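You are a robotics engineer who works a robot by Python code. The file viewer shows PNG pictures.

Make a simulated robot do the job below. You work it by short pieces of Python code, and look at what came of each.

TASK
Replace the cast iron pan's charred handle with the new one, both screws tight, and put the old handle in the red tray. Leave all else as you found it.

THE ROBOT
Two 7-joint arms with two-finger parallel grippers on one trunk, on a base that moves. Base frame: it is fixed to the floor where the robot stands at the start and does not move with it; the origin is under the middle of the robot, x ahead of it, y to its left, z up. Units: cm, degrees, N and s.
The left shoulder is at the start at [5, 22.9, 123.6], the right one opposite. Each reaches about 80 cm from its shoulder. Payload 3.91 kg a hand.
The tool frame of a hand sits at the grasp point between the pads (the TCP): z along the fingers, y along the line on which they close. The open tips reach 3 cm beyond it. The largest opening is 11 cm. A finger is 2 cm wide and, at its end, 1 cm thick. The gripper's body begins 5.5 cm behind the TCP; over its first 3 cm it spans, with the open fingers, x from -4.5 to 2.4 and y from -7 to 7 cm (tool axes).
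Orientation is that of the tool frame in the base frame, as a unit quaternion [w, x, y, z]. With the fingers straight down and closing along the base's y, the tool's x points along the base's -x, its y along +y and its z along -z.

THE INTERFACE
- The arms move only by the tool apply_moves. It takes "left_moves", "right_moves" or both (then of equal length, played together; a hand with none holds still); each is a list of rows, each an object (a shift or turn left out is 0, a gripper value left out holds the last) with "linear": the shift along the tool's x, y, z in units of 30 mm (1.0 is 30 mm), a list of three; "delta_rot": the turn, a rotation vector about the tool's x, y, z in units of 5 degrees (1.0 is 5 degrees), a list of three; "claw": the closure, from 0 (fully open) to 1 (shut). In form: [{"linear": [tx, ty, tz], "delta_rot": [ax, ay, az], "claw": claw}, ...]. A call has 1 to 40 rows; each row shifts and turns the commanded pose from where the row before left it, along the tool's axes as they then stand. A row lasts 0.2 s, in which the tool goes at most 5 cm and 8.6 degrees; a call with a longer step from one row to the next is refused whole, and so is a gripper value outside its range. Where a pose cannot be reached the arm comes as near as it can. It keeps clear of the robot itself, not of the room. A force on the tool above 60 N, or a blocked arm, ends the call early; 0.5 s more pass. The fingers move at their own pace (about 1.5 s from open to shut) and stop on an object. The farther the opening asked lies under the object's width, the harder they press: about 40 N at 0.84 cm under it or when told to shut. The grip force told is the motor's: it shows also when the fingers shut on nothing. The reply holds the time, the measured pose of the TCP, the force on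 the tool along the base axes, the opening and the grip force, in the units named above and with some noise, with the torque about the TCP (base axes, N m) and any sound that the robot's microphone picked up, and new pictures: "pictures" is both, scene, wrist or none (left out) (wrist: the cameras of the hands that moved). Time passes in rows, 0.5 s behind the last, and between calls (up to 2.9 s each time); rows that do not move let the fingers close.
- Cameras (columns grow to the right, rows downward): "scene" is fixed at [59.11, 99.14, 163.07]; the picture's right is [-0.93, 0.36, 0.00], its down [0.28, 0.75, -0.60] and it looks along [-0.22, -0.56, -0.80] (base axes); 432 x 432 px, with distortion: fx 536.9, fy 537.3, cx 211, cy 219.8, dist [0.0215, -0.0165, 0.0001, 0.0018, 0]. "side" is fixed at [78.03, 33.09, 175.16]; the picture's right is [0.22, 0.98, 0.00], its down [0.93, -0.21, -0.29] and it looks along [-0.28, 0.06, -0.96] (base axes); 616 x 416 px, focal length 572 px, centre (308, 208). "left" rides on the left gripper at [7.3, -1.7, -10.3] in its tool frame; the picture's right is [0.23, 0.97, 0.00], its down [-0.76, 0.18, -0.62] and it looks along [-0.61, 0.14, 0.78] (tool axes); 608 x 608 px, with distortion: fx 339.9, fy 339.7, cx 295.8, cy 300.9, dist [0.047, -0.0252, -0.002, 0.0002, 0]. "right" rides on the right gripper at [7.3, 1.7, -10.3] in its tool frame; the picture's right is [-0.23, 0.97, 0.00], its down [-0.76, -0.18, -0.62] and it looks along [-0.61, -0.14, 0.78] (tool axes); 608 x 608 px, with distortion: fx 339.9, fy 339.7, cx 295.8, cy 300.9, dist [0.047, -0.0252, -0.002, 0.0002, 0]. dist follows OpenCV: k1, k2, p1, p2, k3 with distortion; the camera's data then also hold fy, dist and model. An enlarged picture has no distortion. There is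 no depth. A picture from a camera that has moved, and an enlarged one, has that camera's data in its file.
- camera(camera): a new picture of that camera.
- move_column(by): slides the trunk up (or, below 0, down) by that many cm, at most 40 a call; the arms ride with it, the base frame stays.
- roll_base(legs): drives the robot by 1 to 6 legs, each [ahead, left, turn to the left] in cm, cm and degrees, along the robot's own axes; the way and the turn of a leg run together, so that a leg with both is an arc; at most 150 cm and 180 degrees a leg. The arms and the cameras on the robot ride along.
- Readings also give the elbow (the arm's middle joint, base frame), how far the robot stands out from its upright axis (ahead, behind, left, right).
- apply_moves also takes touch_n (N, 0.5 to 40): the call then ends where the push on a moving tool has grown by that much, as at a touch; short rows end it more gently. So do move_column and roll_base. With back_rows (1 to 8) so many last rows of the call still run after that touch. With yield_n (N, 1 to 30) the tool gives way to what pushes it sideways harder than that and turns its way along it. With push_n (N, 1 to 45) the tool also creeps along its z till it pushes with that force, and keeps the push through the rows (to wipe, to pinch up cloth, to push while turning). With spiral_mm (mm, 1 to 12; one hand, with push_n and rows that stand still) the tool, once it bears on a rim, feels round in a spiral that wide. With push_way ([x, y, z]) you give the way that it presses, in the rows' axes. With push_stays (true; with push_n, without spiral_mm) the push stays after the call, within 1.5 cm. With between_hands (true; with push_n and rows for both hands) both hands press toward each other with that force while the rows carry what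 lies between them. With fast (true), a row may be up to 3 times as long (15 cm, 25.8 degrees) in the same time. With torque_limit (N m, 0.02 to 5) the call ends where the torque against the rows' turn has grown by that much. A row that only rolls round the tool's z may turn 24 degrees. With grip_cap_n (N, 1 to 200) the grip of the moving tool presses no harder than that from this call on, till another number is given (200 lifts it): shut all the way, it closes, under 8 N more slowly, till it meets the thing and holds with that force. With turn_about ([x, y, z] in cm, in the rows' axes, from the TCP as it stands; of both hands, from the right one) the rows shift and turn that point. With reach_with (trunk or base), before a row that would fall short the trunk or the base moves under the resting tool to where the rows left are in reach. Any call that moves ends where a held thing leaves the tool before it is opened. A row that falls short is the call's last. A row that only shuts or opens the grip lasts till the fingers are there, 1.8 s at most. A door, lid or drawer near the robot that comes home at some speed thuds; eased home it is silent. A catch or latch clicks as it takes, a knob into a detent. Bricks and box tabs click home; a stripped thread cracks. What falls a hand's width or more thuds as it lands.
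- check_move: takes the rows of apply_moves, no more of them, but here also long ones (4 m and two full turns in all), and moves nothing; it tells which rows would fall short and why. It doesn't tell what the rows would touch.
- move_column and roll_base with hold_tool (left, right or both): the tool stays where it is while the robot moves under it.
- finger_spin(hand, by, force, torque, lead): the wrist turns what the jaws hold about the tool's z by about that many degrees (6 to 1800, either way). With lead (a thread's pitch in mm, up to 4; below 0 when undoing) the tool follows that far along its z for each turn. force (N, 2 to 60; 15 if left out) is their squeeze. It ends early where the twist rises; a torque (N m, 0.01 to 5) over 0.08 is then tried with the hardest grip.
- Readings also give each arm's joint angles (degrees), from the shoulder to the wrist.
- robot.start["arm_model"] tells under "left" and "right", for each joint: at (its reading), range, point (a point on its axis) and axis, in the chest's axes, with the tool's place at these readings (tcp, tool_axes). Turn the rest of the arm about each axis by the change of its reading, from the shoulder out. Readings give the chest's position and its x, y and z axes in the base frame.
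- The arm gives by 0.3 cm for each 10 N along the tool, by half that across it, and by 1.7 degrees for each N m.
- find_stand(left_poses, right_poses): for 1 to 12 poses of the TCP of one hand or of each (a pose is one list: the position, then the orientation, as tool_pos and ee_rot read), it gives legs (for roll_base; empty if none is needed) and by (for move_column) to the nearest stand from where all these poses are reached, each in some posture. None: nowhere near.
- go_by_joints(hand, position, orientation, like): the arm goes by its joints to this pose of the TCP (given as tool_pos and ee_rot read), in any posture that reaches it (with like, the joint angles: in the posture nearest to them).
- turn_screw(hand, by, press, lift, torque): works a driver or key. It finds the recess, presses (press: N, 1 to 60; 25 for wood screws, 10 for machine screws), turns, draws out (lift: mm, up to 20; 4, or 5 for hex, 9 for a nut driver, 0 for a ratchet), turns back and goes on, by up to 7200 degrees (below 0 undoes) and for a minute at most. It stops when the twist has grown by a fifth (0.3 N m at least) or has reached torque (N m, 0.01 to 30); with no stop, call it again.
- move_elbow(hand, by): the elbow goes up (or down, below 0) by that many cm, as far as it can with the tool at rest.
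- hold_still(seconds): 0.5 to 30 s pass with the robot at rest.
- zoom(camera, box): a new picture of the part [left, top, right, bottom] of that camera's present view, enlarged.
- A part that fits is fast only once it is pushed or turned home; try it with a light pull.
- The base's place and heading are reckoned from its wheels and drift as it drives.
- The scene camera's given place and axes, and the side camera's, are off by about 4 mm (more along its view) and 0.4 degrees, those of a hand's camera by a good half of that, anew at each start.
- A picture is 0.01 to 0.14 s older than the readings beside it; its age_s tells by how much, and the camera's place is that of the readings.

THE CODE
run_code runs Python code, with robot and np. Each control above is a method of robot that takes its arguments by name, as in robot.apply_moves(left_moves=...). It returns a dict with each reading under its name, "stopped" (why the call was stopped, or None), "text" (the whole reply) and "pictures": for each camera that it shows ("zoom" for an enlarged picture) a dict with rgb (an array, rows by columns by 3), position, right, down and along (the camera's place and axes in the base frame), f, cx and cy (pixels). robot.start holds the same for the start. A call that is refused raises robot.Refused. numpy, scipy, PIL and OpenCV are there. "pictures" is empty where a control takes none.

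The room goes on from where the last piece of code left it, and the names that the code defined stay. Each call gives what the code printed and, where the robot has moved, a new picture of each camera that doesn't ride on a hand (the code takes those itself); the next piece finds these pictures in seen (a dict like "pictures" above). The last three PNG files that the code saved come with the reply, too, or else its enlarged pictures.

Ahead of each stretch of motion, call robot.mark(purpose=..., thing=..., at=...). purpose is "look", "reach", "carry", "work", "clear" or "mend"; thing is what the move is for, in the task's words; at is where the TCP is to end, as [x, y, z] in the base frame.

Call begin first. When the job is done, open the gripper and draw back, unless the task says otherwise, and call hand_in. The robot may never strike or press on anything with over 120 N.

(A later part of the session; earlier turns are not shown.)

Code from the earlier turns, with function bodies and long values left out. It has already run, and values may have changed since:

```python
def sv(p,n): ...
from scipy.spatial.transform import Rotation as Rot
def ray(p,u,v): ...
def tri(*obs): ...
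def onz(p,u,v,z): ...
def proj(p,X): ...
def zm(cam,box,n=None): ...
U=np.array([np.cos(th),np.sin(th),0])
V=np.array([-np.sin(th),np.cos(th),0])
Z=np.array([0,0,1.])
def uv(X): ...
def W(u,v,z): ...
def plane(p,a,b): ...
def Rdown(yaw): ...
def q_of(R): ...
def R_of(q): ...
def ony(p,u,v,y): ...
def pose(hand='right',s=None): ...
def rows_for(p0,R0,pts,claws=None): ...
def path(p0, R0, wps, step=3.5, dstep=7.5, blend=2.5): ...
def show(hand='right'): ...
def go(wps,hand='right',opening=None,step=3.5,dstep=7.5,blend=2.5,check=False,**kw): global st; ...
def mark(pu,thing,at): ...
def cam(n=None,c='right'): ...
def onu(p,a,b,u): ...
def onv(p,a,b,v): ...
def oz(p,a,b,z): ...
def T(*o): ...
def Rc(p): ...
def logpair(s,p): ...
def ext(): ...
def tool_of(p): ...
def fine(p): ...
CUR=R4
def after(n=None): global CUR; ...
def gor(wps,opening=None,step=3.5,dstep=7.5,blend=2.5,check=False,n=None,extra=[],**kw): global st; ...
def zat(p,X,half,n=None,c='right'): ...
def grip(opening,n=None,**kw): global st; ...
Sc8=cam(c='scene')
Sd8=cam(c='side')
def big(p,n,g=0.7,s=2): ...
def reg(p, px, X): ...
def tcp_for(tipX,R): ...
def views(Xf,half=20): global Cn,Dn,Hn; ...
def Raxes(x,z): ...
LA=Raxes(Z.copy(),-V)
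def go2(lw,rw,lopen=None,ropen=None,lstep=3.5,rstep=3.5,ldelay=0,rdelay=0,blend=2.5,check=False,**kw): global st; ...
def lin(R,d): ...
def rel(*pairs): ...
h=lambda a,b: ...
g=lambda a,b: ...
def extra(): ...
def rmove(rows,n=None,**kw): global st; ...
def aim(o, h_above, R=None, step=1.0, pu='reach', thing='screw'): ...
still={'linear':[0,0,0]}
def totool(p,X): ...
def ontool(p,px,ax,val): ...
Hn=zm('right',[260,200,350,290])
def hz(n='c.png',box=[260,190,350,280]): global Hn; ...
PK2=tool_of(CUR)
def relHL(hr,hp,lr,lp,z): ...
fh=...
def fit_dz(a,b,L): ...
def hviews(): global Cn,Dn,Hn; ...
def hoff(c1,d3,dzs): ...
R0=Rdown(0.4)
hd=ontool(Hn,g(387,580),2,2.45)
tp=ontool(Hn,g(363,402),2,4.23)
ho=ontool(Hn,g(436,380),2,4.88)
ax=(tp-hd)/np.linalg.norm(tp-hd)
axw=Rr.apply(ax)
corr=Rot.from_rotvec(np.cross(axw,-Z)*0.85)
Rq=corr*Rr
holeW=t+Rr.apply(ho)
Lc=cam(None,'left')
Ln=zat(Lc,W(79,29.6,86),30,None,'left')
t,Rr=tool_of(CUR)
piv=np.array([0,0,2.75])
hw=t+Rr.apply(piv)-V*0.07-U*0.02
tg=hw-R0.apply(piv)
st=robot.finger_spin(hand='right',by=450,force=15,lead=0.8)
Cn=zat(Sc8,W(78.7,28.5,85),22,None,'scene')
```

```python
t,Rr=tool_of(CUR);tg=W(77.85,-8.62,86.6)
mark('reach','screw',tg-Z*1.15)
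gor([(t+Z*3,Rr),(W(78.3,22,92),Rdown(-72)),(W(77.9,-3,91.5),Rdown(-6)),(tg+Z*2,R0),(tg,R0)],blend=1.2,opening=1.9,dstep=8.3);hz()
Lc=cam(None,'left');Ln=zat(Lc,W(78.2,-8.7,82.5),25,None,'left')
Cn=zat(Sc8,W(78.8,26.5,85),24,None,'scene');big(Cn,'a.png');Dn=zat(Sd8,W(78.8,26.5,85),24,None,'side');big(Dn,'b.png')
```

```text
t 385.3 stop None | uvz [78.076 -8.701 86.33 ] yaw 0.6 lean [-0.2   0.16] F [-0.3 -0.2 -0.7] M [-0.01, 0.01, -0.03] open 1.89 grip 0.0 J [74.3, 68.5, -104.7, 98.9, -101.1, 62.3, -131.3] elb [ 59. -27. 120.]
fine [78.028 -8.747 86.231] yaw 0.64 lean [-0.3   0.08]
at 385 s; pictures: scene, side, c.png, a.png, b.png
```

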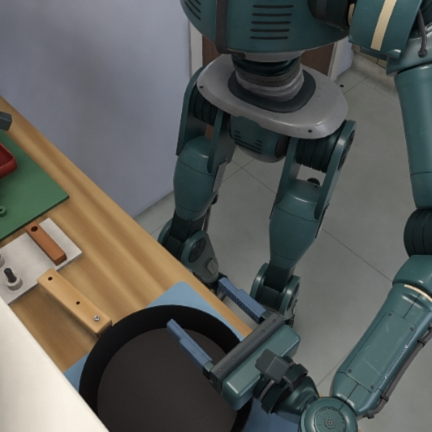

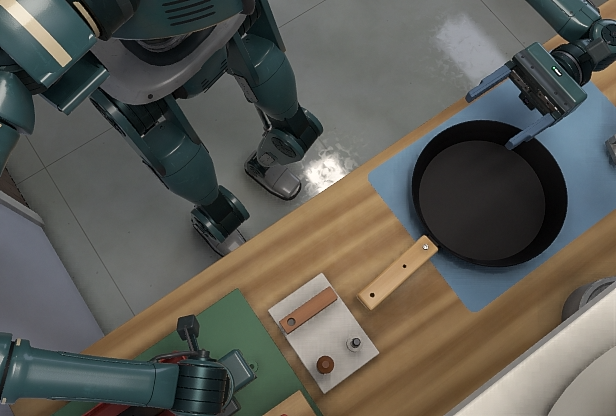

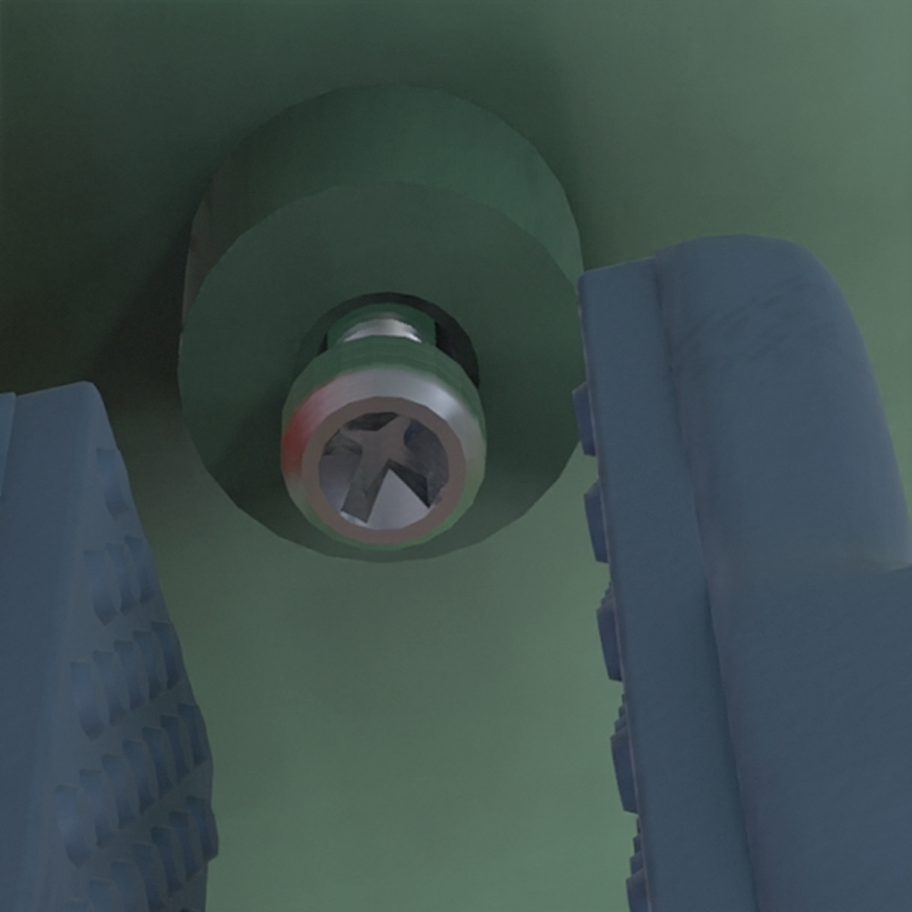

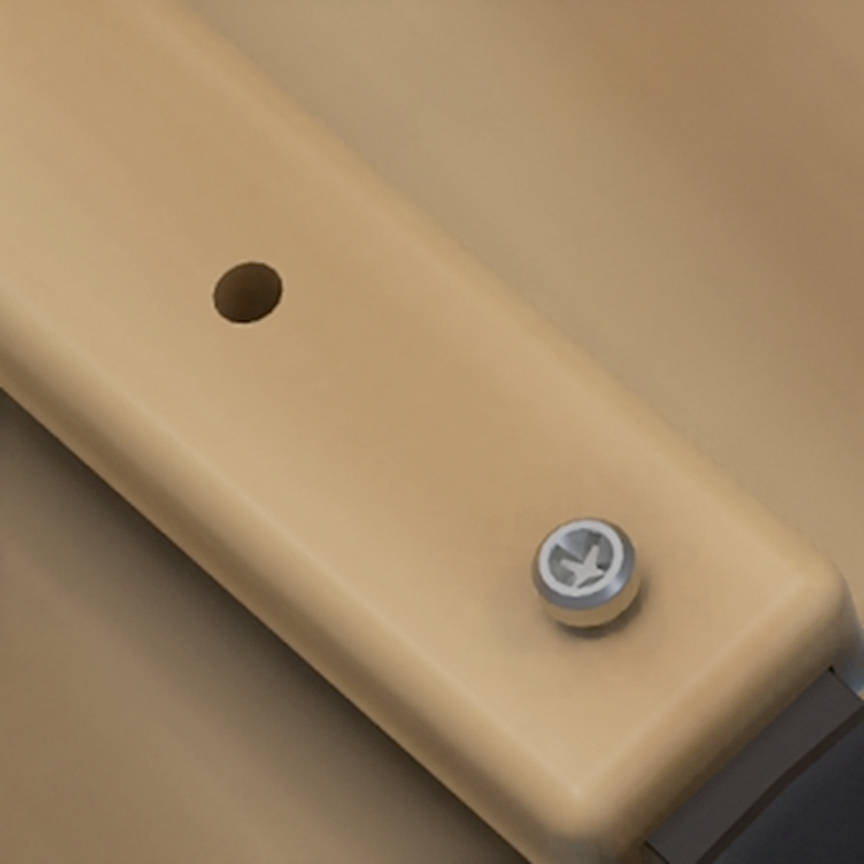

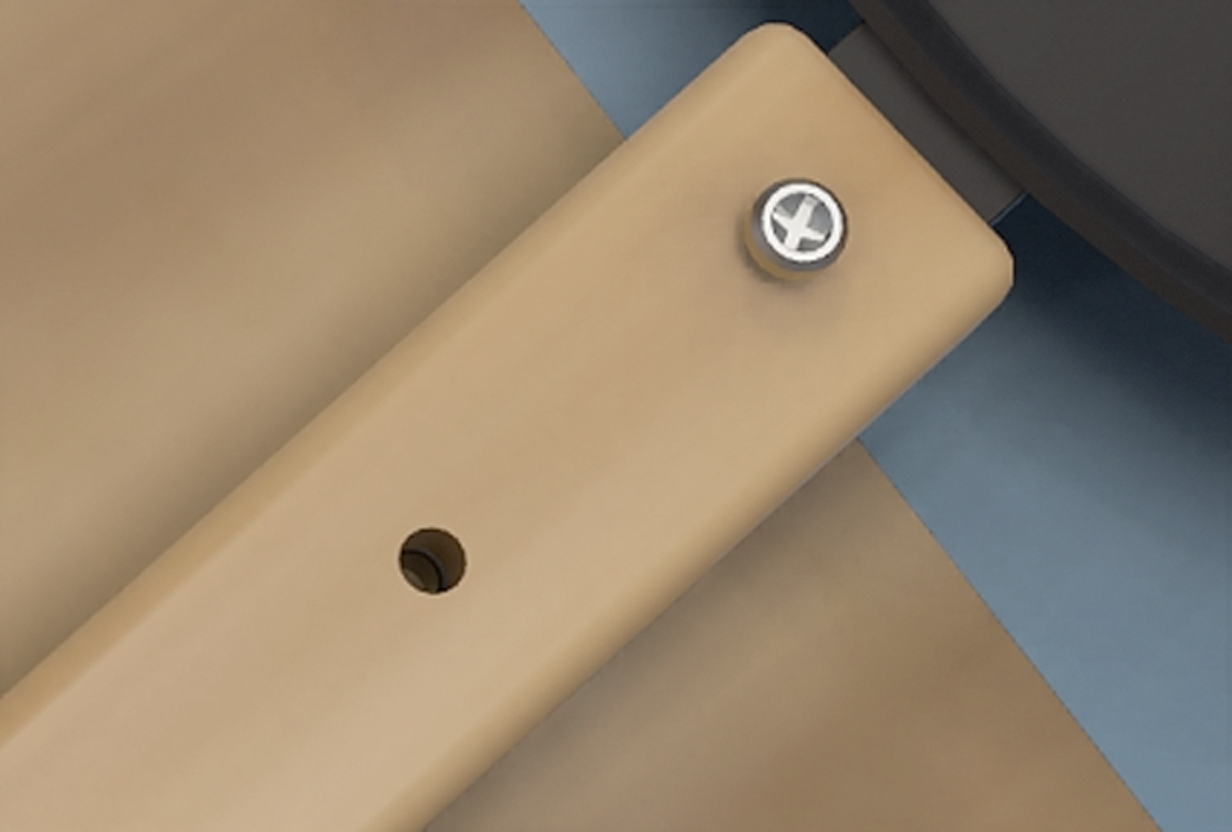

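```python
print('s1 top',T((Cn,*h(582,557)),(Dn,*h(802,221))),'h2',T((Cn,*h(247,293)),(Dn,*h(433,561))))
t,Rr=tool_of(CUR);q=ontool(Hn,g(383,470),2,3.3);print(q)
d=Rr.apply([q[0]-0.12,q[1]-0.135,0])
mark('reach','screw',t+d-Z*0.85)
rmove([lin(Rr,d-Z*0.45),lin(Rr,-Z*0.4),still,{'claw':1.0}],grip_cap_n=20);hz('a.png')
mark('carry','screw',PK2[0])
rmove([lin(Rr,Z*d) for d in (0.2,0.4,0.6,1.0)],touch_n=6);hz('b.png')
assert st['right_opening']>0.6 and st['stopped'] is None
tg=W(79.0,24.95,90.3)
gor([(W(77.9,-6,91),R0),(W(78.9,22.5,92),R0),(tg+Z*1.2,R0),(tg,R0)],blend=1.5);hz()
```

```text
s1 top (array([78.522, 28.815, 85.717]), [0.147, 0.147]) h2 (array([79.073, 24.234, 85.043]), [0.155, 0.155])
[0.238 0.14  3.3  ]
['t: 386.8', "right joints allow a turn about the tool's z of: [300.0, -40.0]"]
t 386.8 stop None | uvz [77.794 -8.598 85.58 ] yaw 0.6 lean [-0.34  0.06] F [-0.5 -0.5 -0.2] M [-0.01, 0.01, 0.03] open 0.84 grip 17.6 J [73.4, 67.9, -105.0, 98.5, -101.6, 61.3, -130.8] elb [ 60. -27. 120.]
fine [77.74  -8.537 85.465] yaw 0.62 lean [-0.29  0.08]
['t: 388.3', "right joints allow a turn about the tool's z of: [300.0, -40.0]"]
t 388.3 stop None | uvz [77.861 -8.485 87.97 ] yaw 0.6 lean [-0.2   0.16] F [ 0.1 -0.4 -0.9] M [-0.04, 0.02, 0.01] open 0.84 grip 17.3 J [75.5, 69.8, -103.7, 101.2, -100.9, 64.5, -130.7] elb [ 59. -28. 120.]
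fine [77.889 -8.585 87.626] yaw 0.68 lean [-0.24  0.07]
t 391.0 stop None | uvz [78.935 24.925 90.53 ] yaw 0.0 lean [0.36 0.05] F [-0.2  0.8  0.1] M [0.07, -0.01, -0.01] open 0.84 grip 17.7 J [77.8, 17.2, -97.9, 76.5, -99.3, 76.2, -103.4] elb [ 70.  -3. 117.]
fine [79.076 24.944 90.519] yaw 0.12 lean [0.4  0.02]
at 391 s; pictures: scene, side, a.png, b.png, c.png
```

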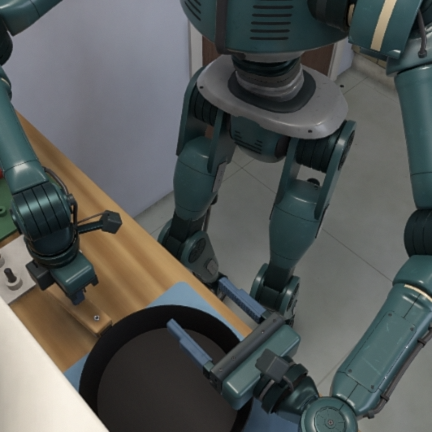

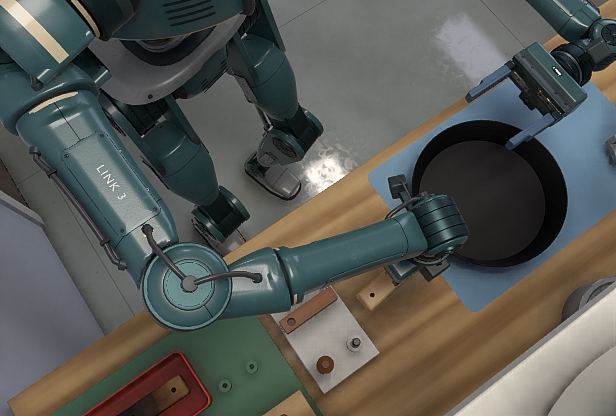

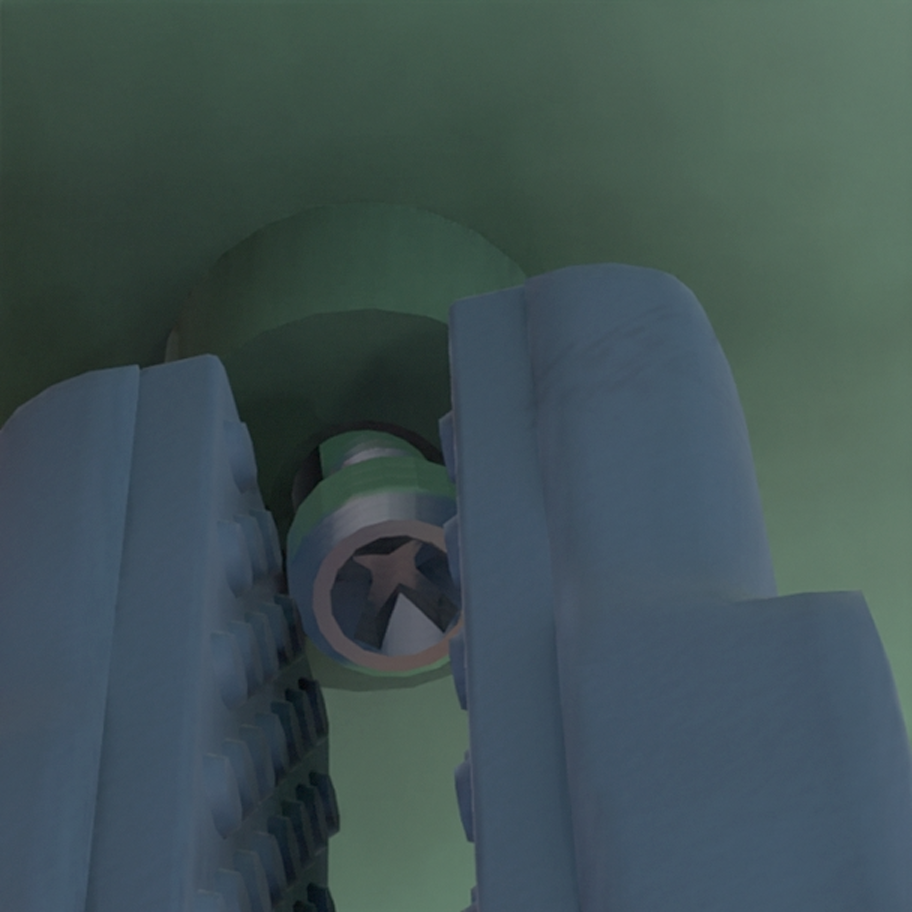

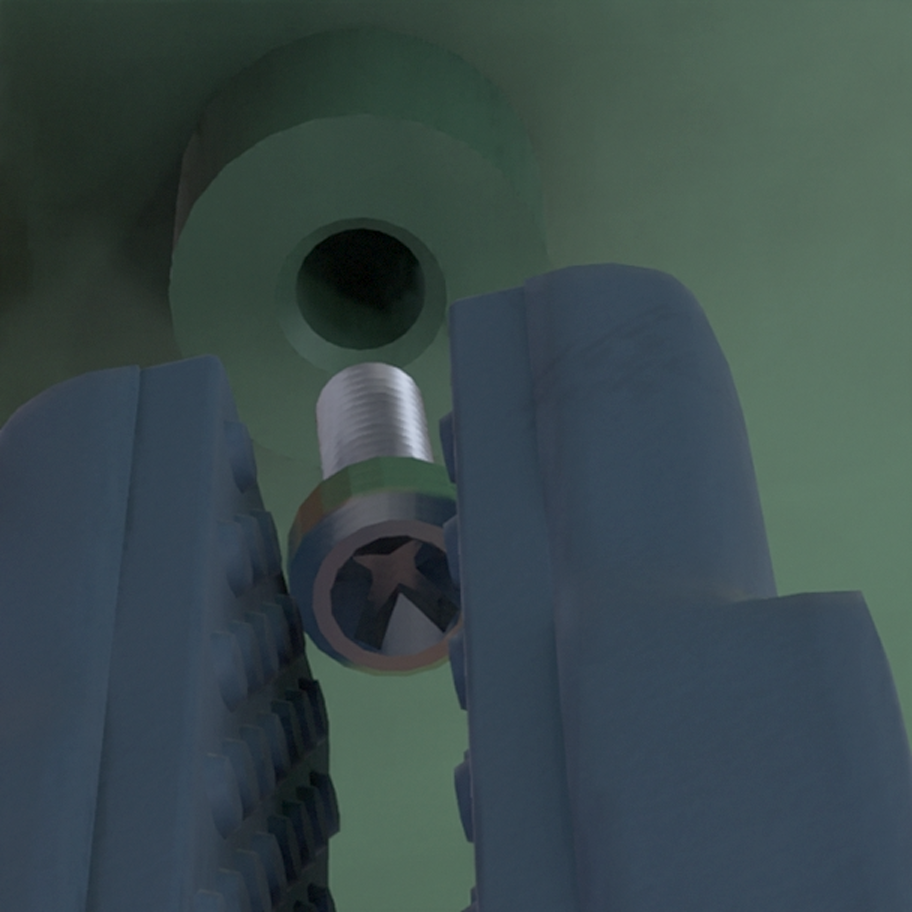

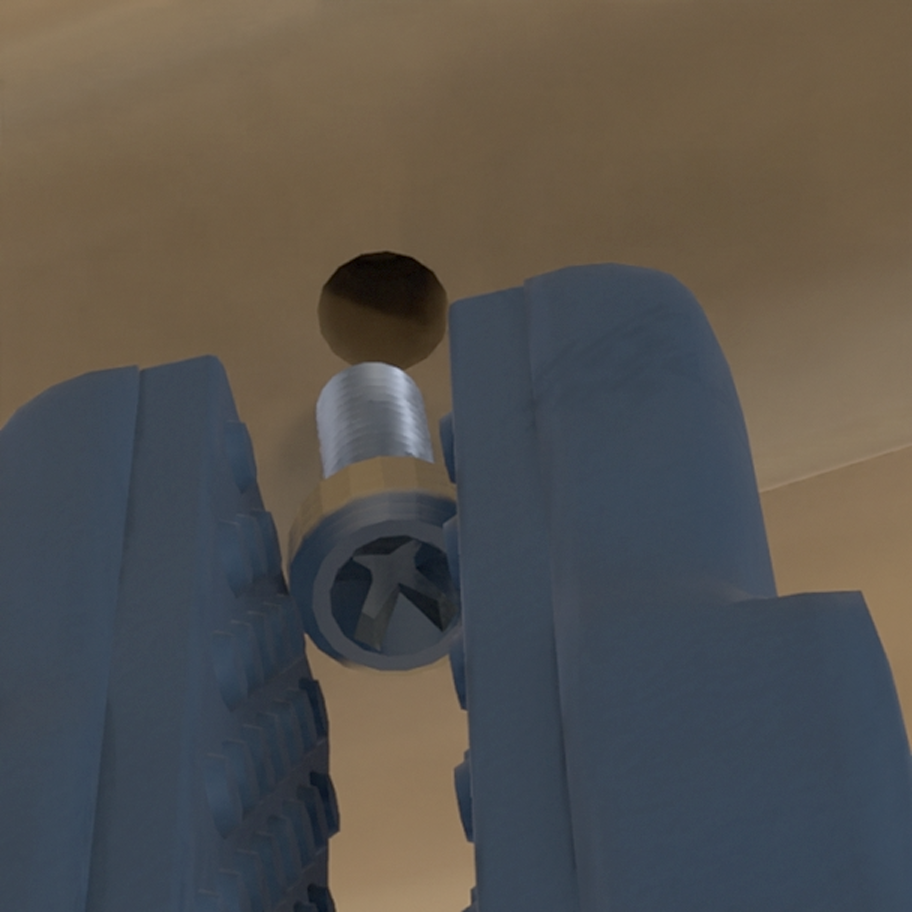

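```python
t,Rr=tool_of(CUR)
hd=ontool(Hn,g(397,595),2,2.5);tp=ontool(Hn,g(371,415),2,4.28);ho=ontool(Hn,g(382.5,311),2,5.0);print(hd,tp,ho)
d=Rr.apply(ho-tp);d[2]+=0.25;print(uv(d))
mark('carry','screw',t+d-Z*1.3)
rmove([lin(Rr,d*0.5)]*2);hz()
```

```text
[0.066 0.158 2.5  ] [0.026 0.039 4.28 ] [0.191 0.135 5.   ]
[-0.16   0.096 -0.471]
['t: 391.6', "right joints allow a turn about the tool's z of: [280.0, -60.0]"]
t 391.6 stop None | uvz [78.989 24.925 89.92 ] yaw 0.0 lean [0.38 0.16] F [-0.4 -0.2 -0.4] M [0.02, -0.03, 0.01] open 0.84 grip 17.5 J [77.4, 17.0, -98.1, 76.3, -99.6, 75.6, -103.3] elb [ 70.  -3. 117.]
fine [78.89  25.023 90.053] yaw 0.09 lean [0.46 0.1 ]
at 392 s; pictures: scene, side, c.png
```

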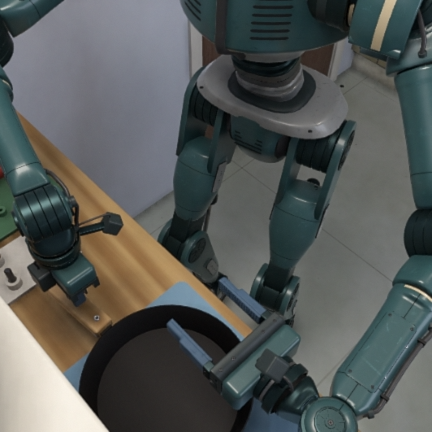

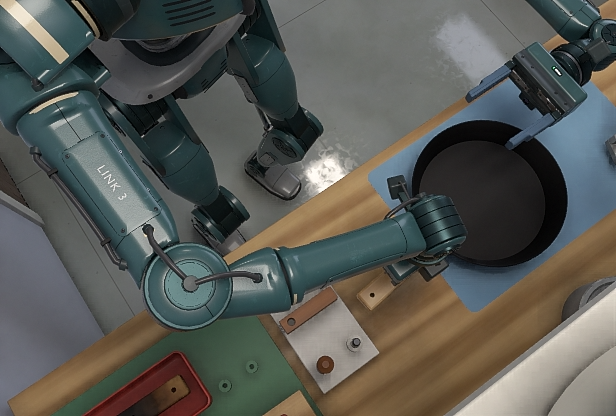

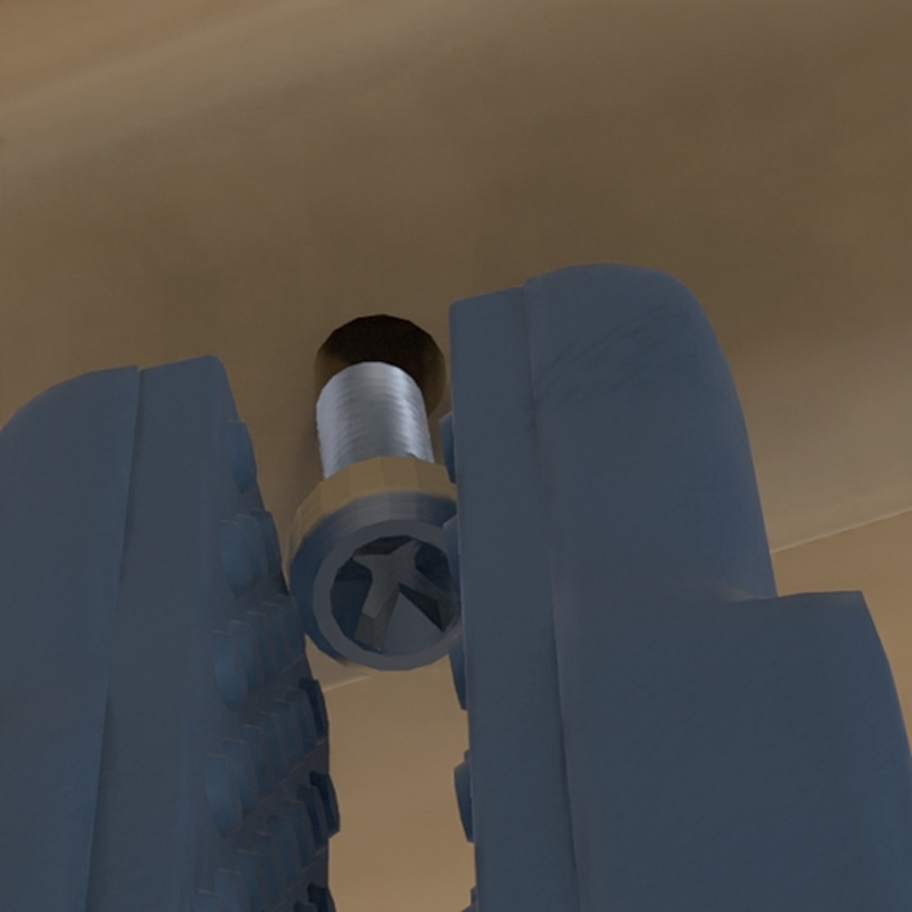

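```python
ho=ontool(Hn,g(380,376),2,4.5);d=Rr.apply(ho-tp);d[2]=0;print(uv(d))
rmove([lin(Rr,d-Z*0.05)]+[lin(Rr,-Z*0.1)]*6+[lin(Rr,-Z*0.1-V*0.012)]*9,touch_n=2.2);hz()
Cn=zat(Sc8,W(78.8,26.5,85),24,None,'scene');big(Cn,'a.png')
```

```text
[-0.076  0.062  0.   ]
['t: 394.6', "right joints allow a turn about the tool's z of: [280.0, -60.0]", "stopped in row 13 (right hand): the force on the tool changed by as much as was asked; the commanded pose now lies on the row's line, as far along as the tool got"]
t 394.6 stop stopped in row 13 (right hand): the force on the tool changed by as much as was asked; the commanded pose now lies on the row's line, as far along as the tool got | uvz [78.767 25.123 88.96 ] yaw 0.0 lean [0.36 0.05] F [-0.5 -3.  -2.2] M [-0.07, 0.0, 0.01] open 0.83 grip 18.2 J [76.3, 16.4, -98.6, 75.3, -100.3, 74.7, -103.4] elb [ 70.  -3. 116.]
fine [78.899 25.115 88.985] yaw 0.09 lean [ 0.45 -0.01]
at 395 s; pictures: scene, side, c.png, a.png
```

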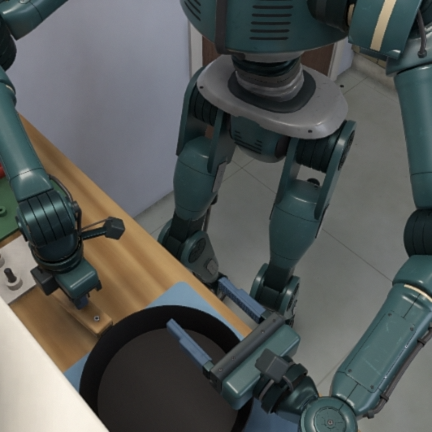

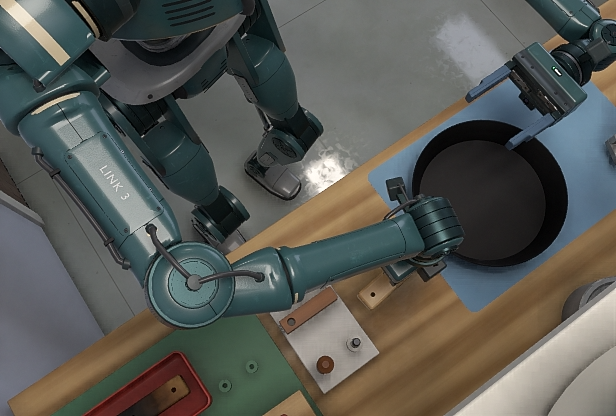

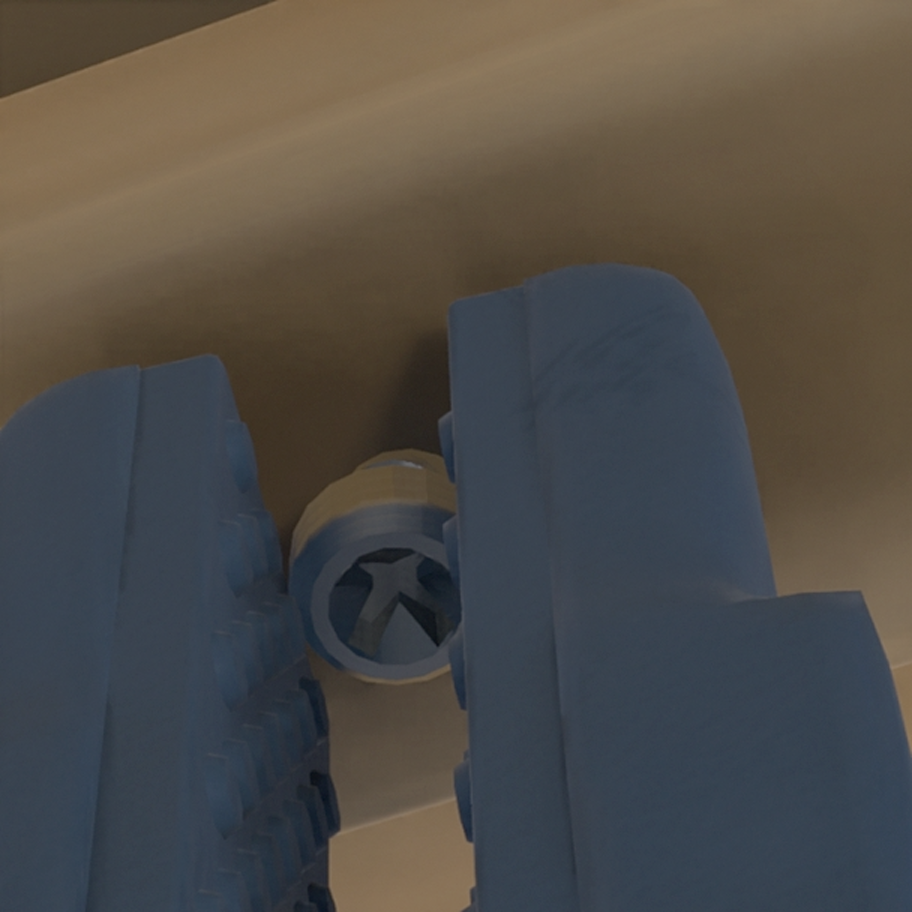

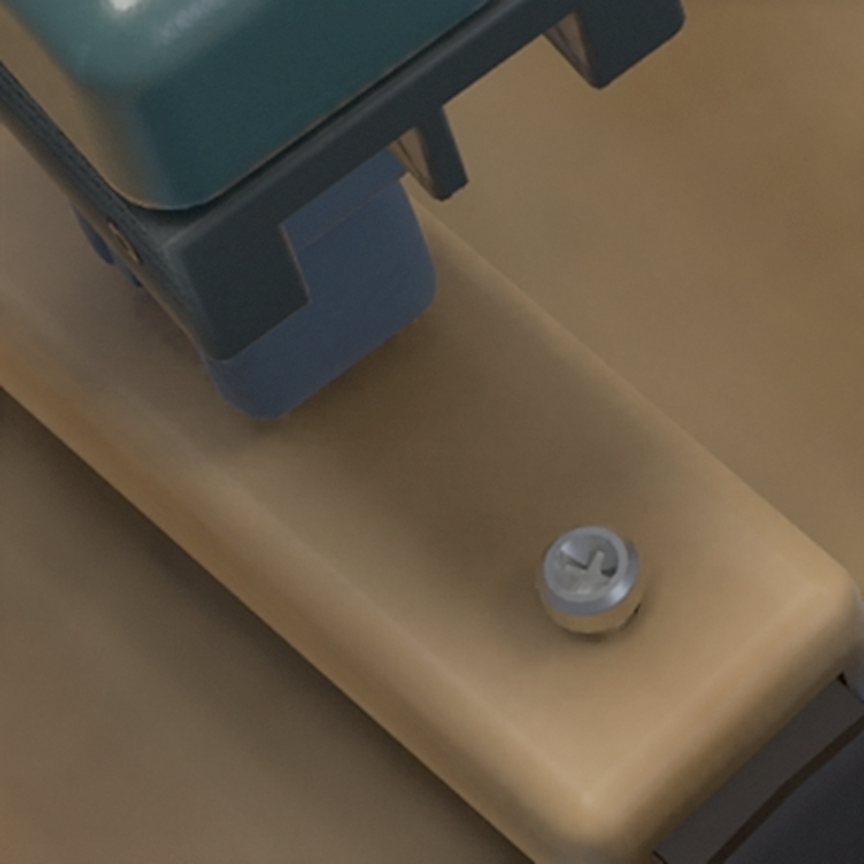

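```python
rmove([lin(Rr,-V*0.06)]*2+[still]*2)
rmove([lin(Rr,-Z*0.07)]*6,touch_n=2.5);hz()
Cn=zat(Sc8,W(78.8,26.5,85),24,None,'scene');big(Cn,'a.png')
```

```text
['t: 395.5', "right joints allow a turn about the tool's z of: [280.0, -60.0]"]
t 395.5 stop None | uvz [78.79  24.995 89.01 ] yaw 0.0 lean [0.49 0.14] F [-0.  -0.5  0.3] M [0.01, 0.01, -0.01] open 0.83 grip 17.6 J [76.4, 16.6, -98.6, 75.5, -100.3, 74.6, -103.4] elb [ 70.  -3. 116.]
fine [78.845 25.077 89.057] yaw 0.09 lean [0.35 0.12]
['t: 397.0', "right joints allow a turn about the tool's z of: [280.0, -60.0]", "stopped in row 5 (right hand): the force on the tool changed by as much as was asked; the commanded pose now lies on the row's line, as far along as the tool got"]
t 397.0 stop stopped in row 5 (right hand): the force on the tool changed by as much as was asked; the commanded pose now lies on the row's line, as far along as the tool got | uvz [78.706 24.867 88.79 ] yaw 0.0 lean [0.38 0.16] F [-0.1  0.8  0.4] M [-0.01, -0.04, -0.01] open 0.83 grip 17.8 J [76.3, 16.6, -98.6, 75.5, -100.4, 74.6, -103.4] elb [ 70.  -3. 116.]
fine [78.788 24.951 88.913] yaw 0.06 lean [0.47 0.06]
at 397 s; pictures: scene, side, c.png, a.png
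```

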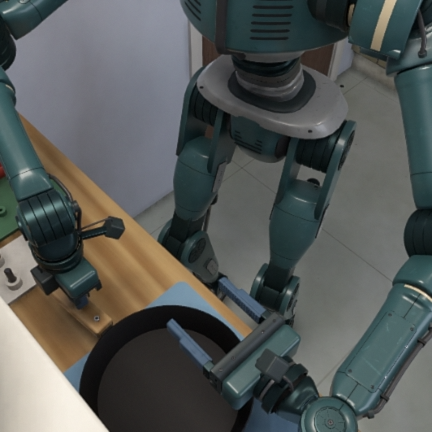

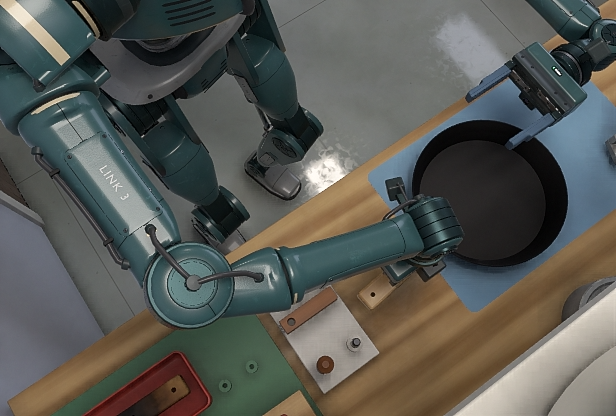

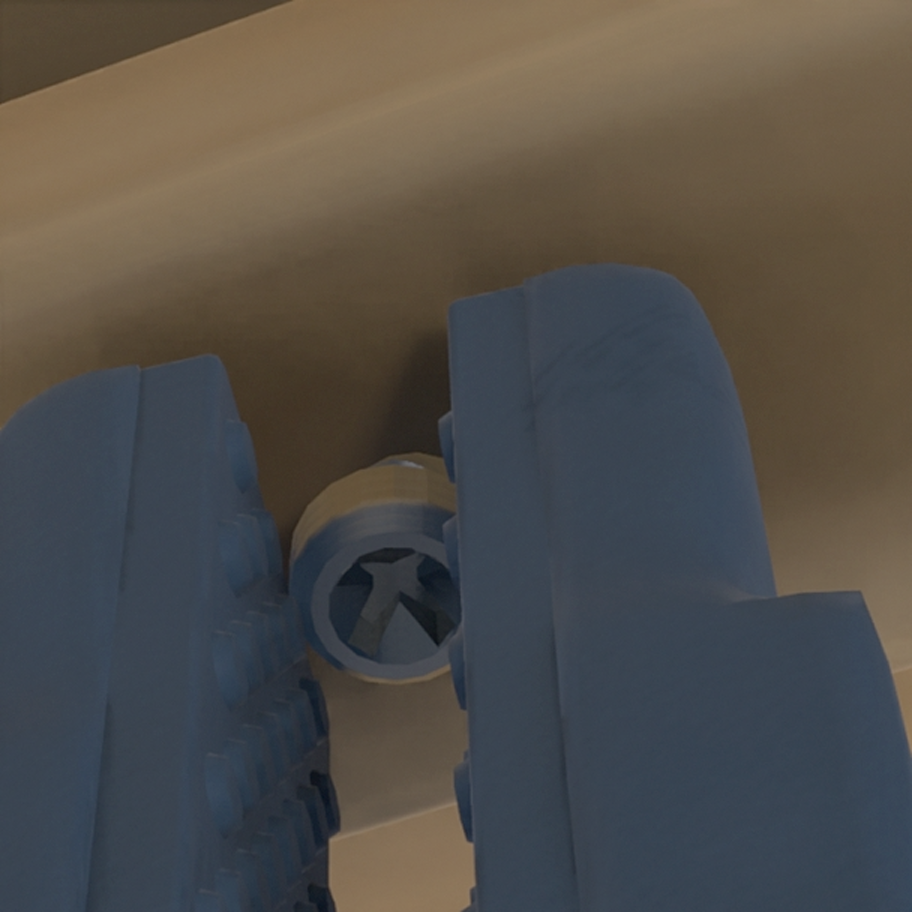

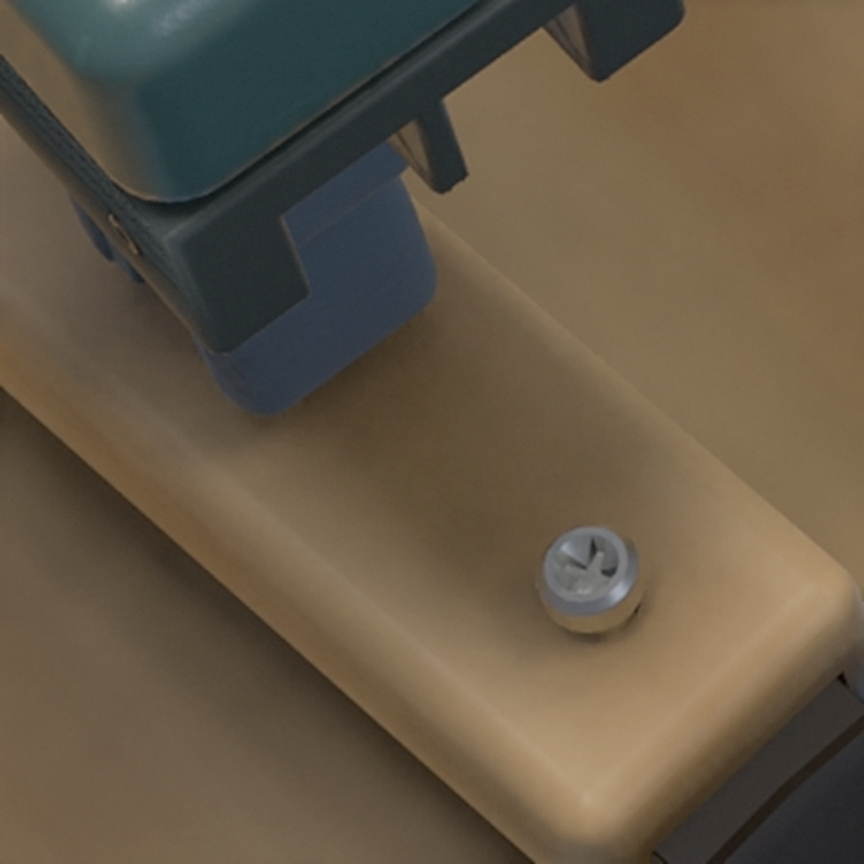

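```python
mark('work','screw',tool_of(CUR)[0])
st=robot.finger_spin(hand='right',by=480,force=15,lead=0.8);extra();after();hz()
Cn=zat(Sc8,W(78.8,26.5,85),24,None,'scene');big(Cn,'a.png');cam('b.png')
```

```text
['t: 414.1', 'fingers rolled: 480.0', 'strokes: 4']
t 414.1 stop None | uvz [78.902 25.057 88.76 ] yaw -120.1 lean [ 0.25 -0.03] F [ 0.4  0.4 -0.6] M [-0.01, -0.02, 0.02] open 1.49 grip 0.0 J [71.3, 16.7, -90.9, 74.6, -106.2, 79.4, 15.2] elb [ 69.  -3. 114.]
fine [78.975 25.07  88.862] yaw -120.14 lean [ 0.4  -0.15]
at 414 s; pictures: scene, side, c.png, a.png, b.png
```

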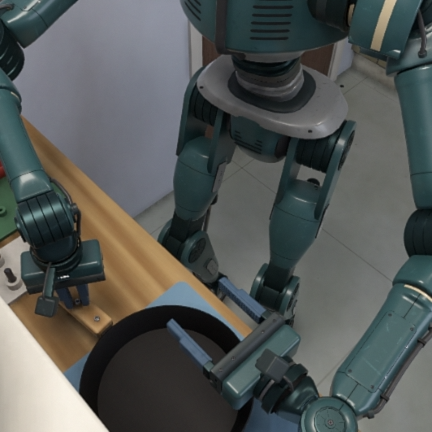

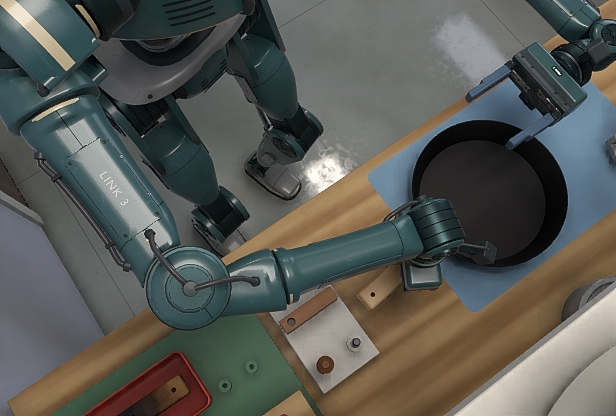

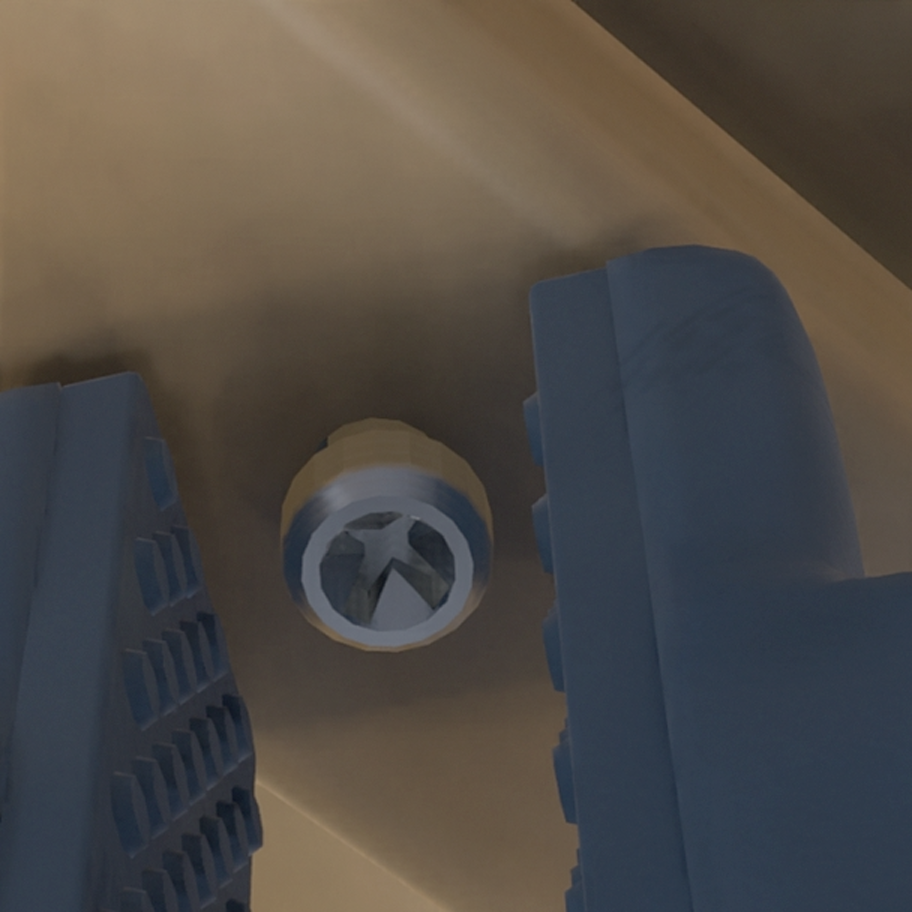

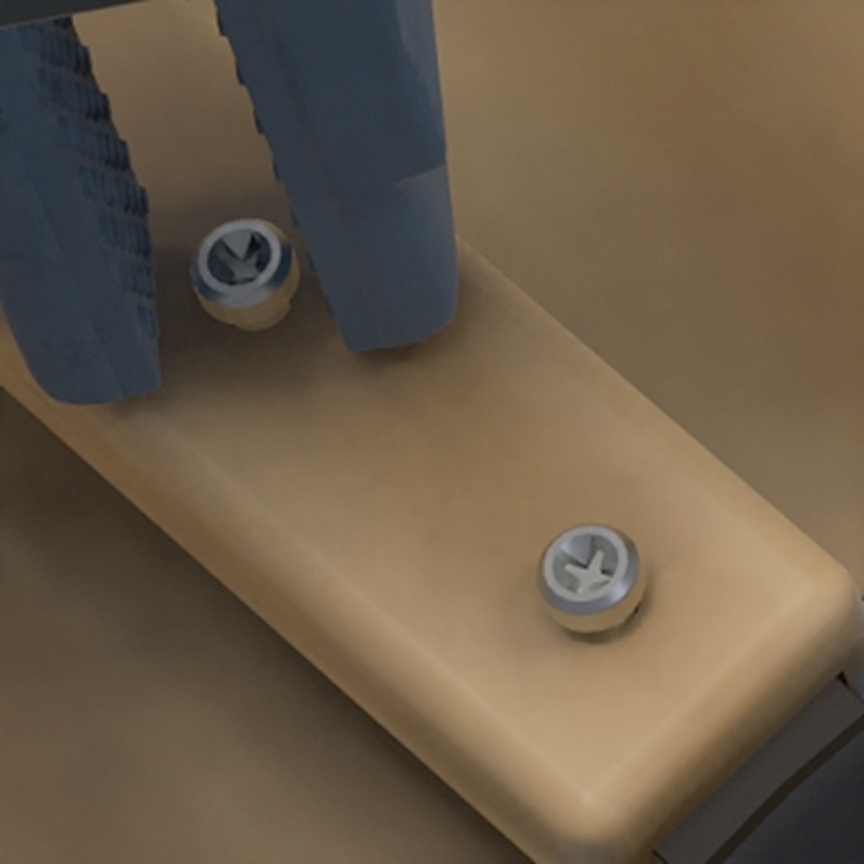

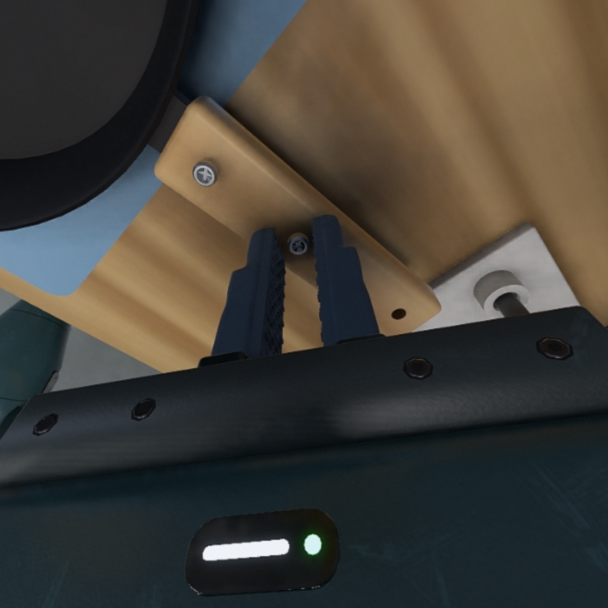

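```python
p1=onz(Cn,*h(587,563),85.717);dv=fh[1]-fh[0];print(uv(p1))
for dzz in (0,0.05,0.1,0.15): print(dzz,proj(Cn,p1+dv+Z*dzz)*2)
Dn=zat(Sd8,W(78.8,26.5,85),24,None,'side');big(Dn,'b.png')
big(zm('right',[150,90,330,270]),'c.png',0.8,1.5)
Lc=cam(None,'left');Ln=zat(Lc,W(79.3,27,86),40,None,'left');big(Ln,'a.png',0.7,1.5)
```

```text
[78.672 28.884 85.717]
0 [240.493 257.418]
0.05 [239.39  254.734]
0.1 [238.286 252.047]
0.15 [237.181 249.358]
at 414 s; pictures: b.png, c.png, a.png
```

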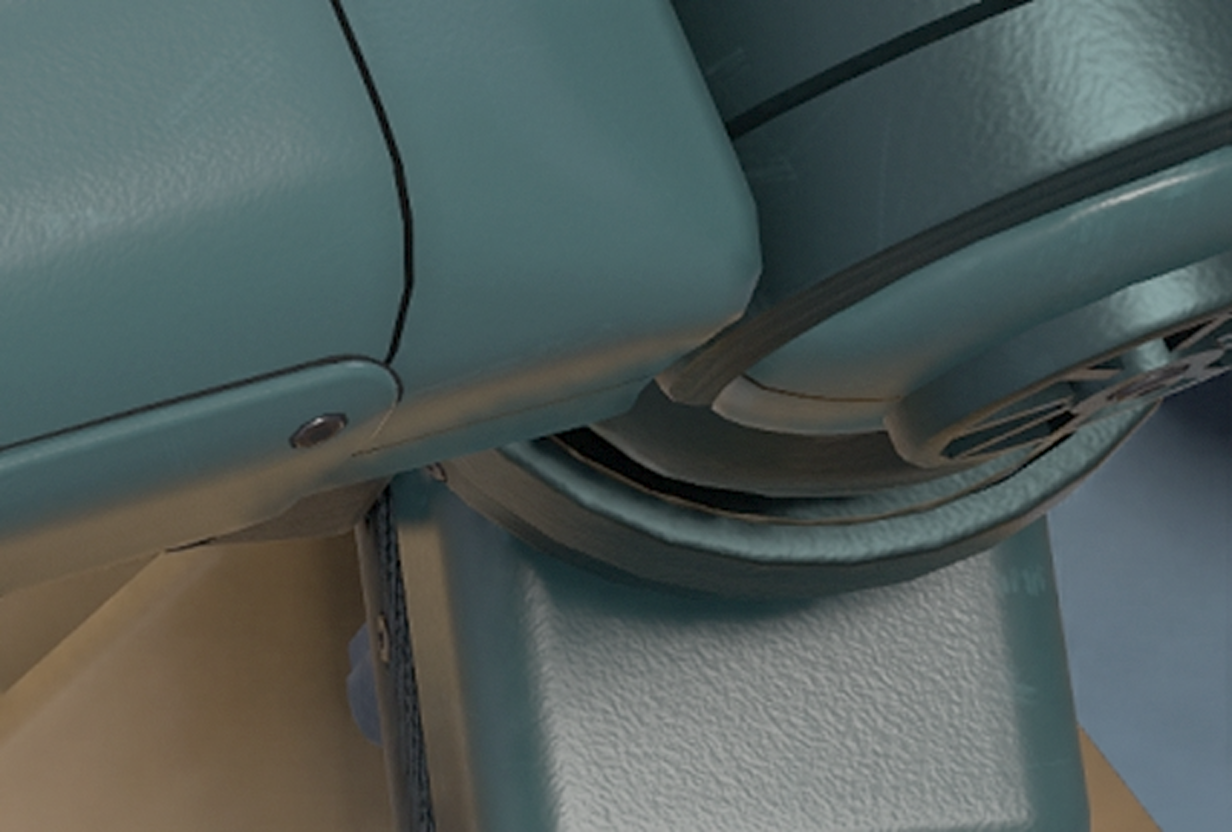

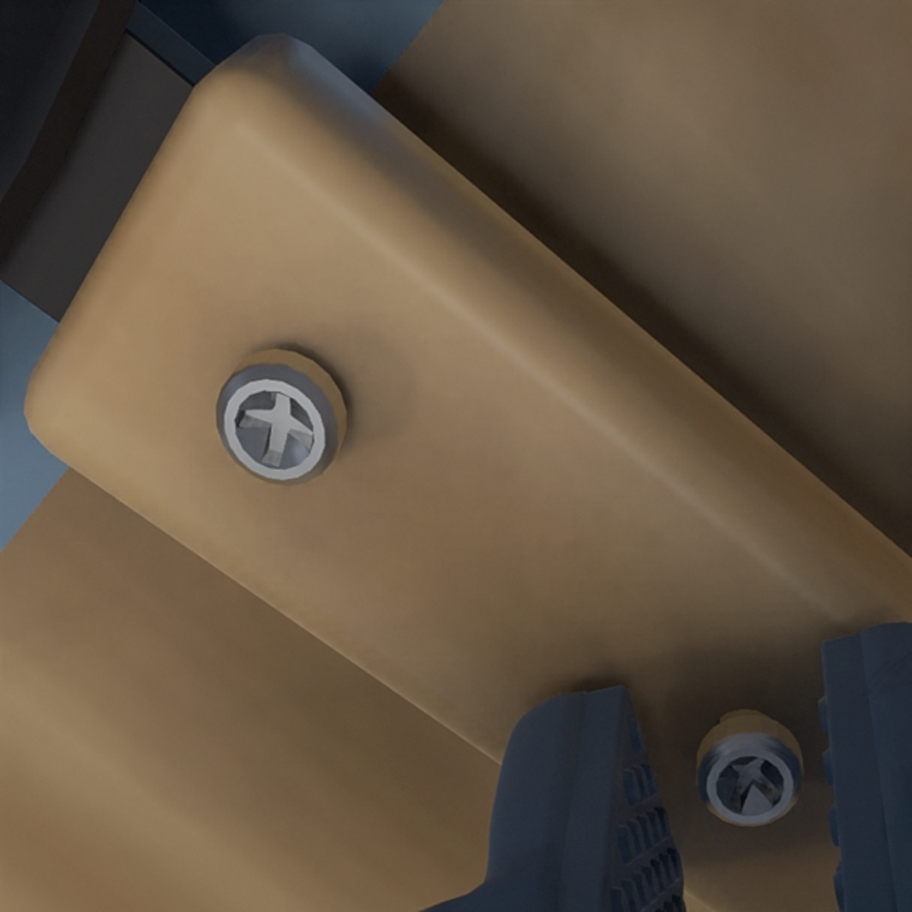

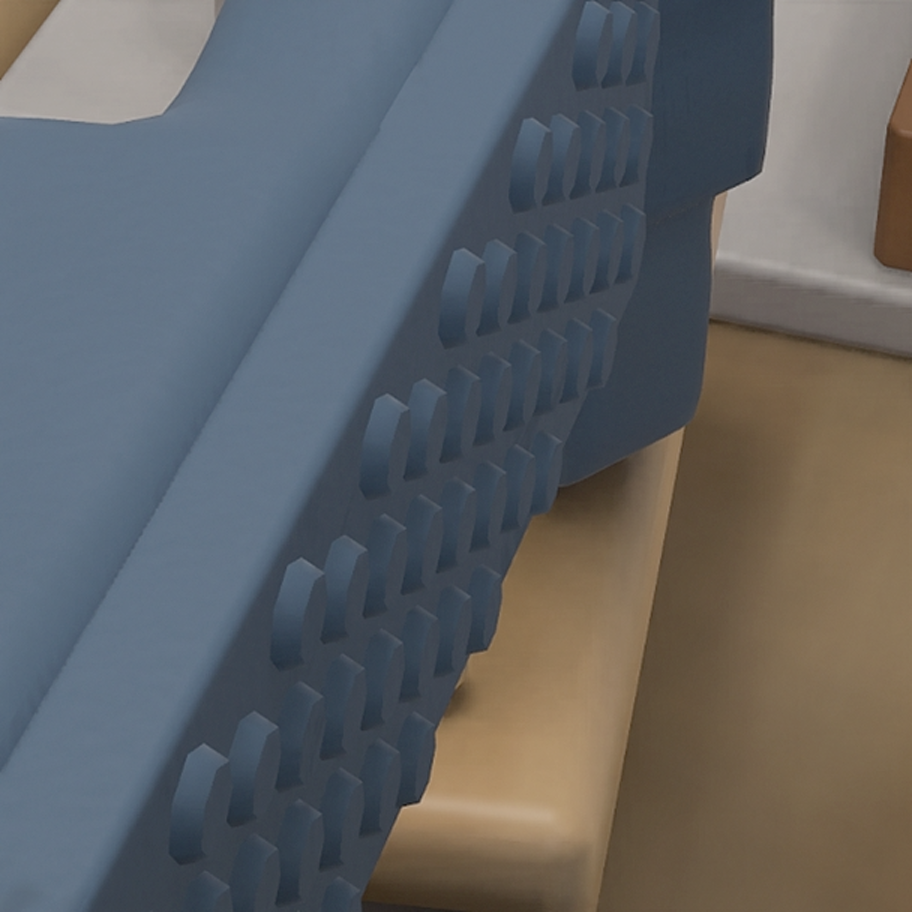

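```python
t,Rr=tool_of(CUR);mark('work','screw',t)
grip(0,grip_cap_n=20)
rmove([lin(Rr,Z*0.06)]*5+[still]*2,touch_n=3);hz()
Cn=zat(Sc8,W(78.8,26.5,85),24,None,'scene');big(Cn,'a.png')
```

```text
t 414.9 stop None | uvz [78.893 25.061 88.76 ] yaw -120.1 lean [ 0.4  -0.11] F [ 0.1 -0.   0.3] M [0.01, 0.04, 0.02] open 0.82 grip 17.1 J [71.3, 16.7, -90.9, 74.6, -106.2, 79.4, 15.2] elb [ 69.  -3. 114.]
fine [78.969 25.071 88.86 ] yaw -120.12 lean [ 0.41 -0.15]
['t: 416.4', "right joints allow a turn about the tool's z of: [160.0, -180.0]", "stopped in row 5 (right hand): the force on the tool changed by as much as was asked; the commanded pose now lies on the row's line, as far along as the tool got"]
t 416.4 stop stopped in row 5 (right hand): the force on the tool changed by as much as was asked; the commanded pose now lies on the row's line, as far along as the tool got | uvz [78.893 25.061 88.76 ] yaw -120.0 lean [ 0.4 -0.1] F [-0.7  0.2 -0.6] M [0.01, -0.01, -0.02] open 0.81 grip 17.8 J [71.3, 16.7, -90.9, 74.6, -106.2, 79.4, 15.2] elb [ 69.  -3. 114.]
fine [78.971 25.071 88.86 ] yaw -120.12 lean [ 0.38 -0.13]
at 416 s; pictures: scene, side, c.png, a.png
```

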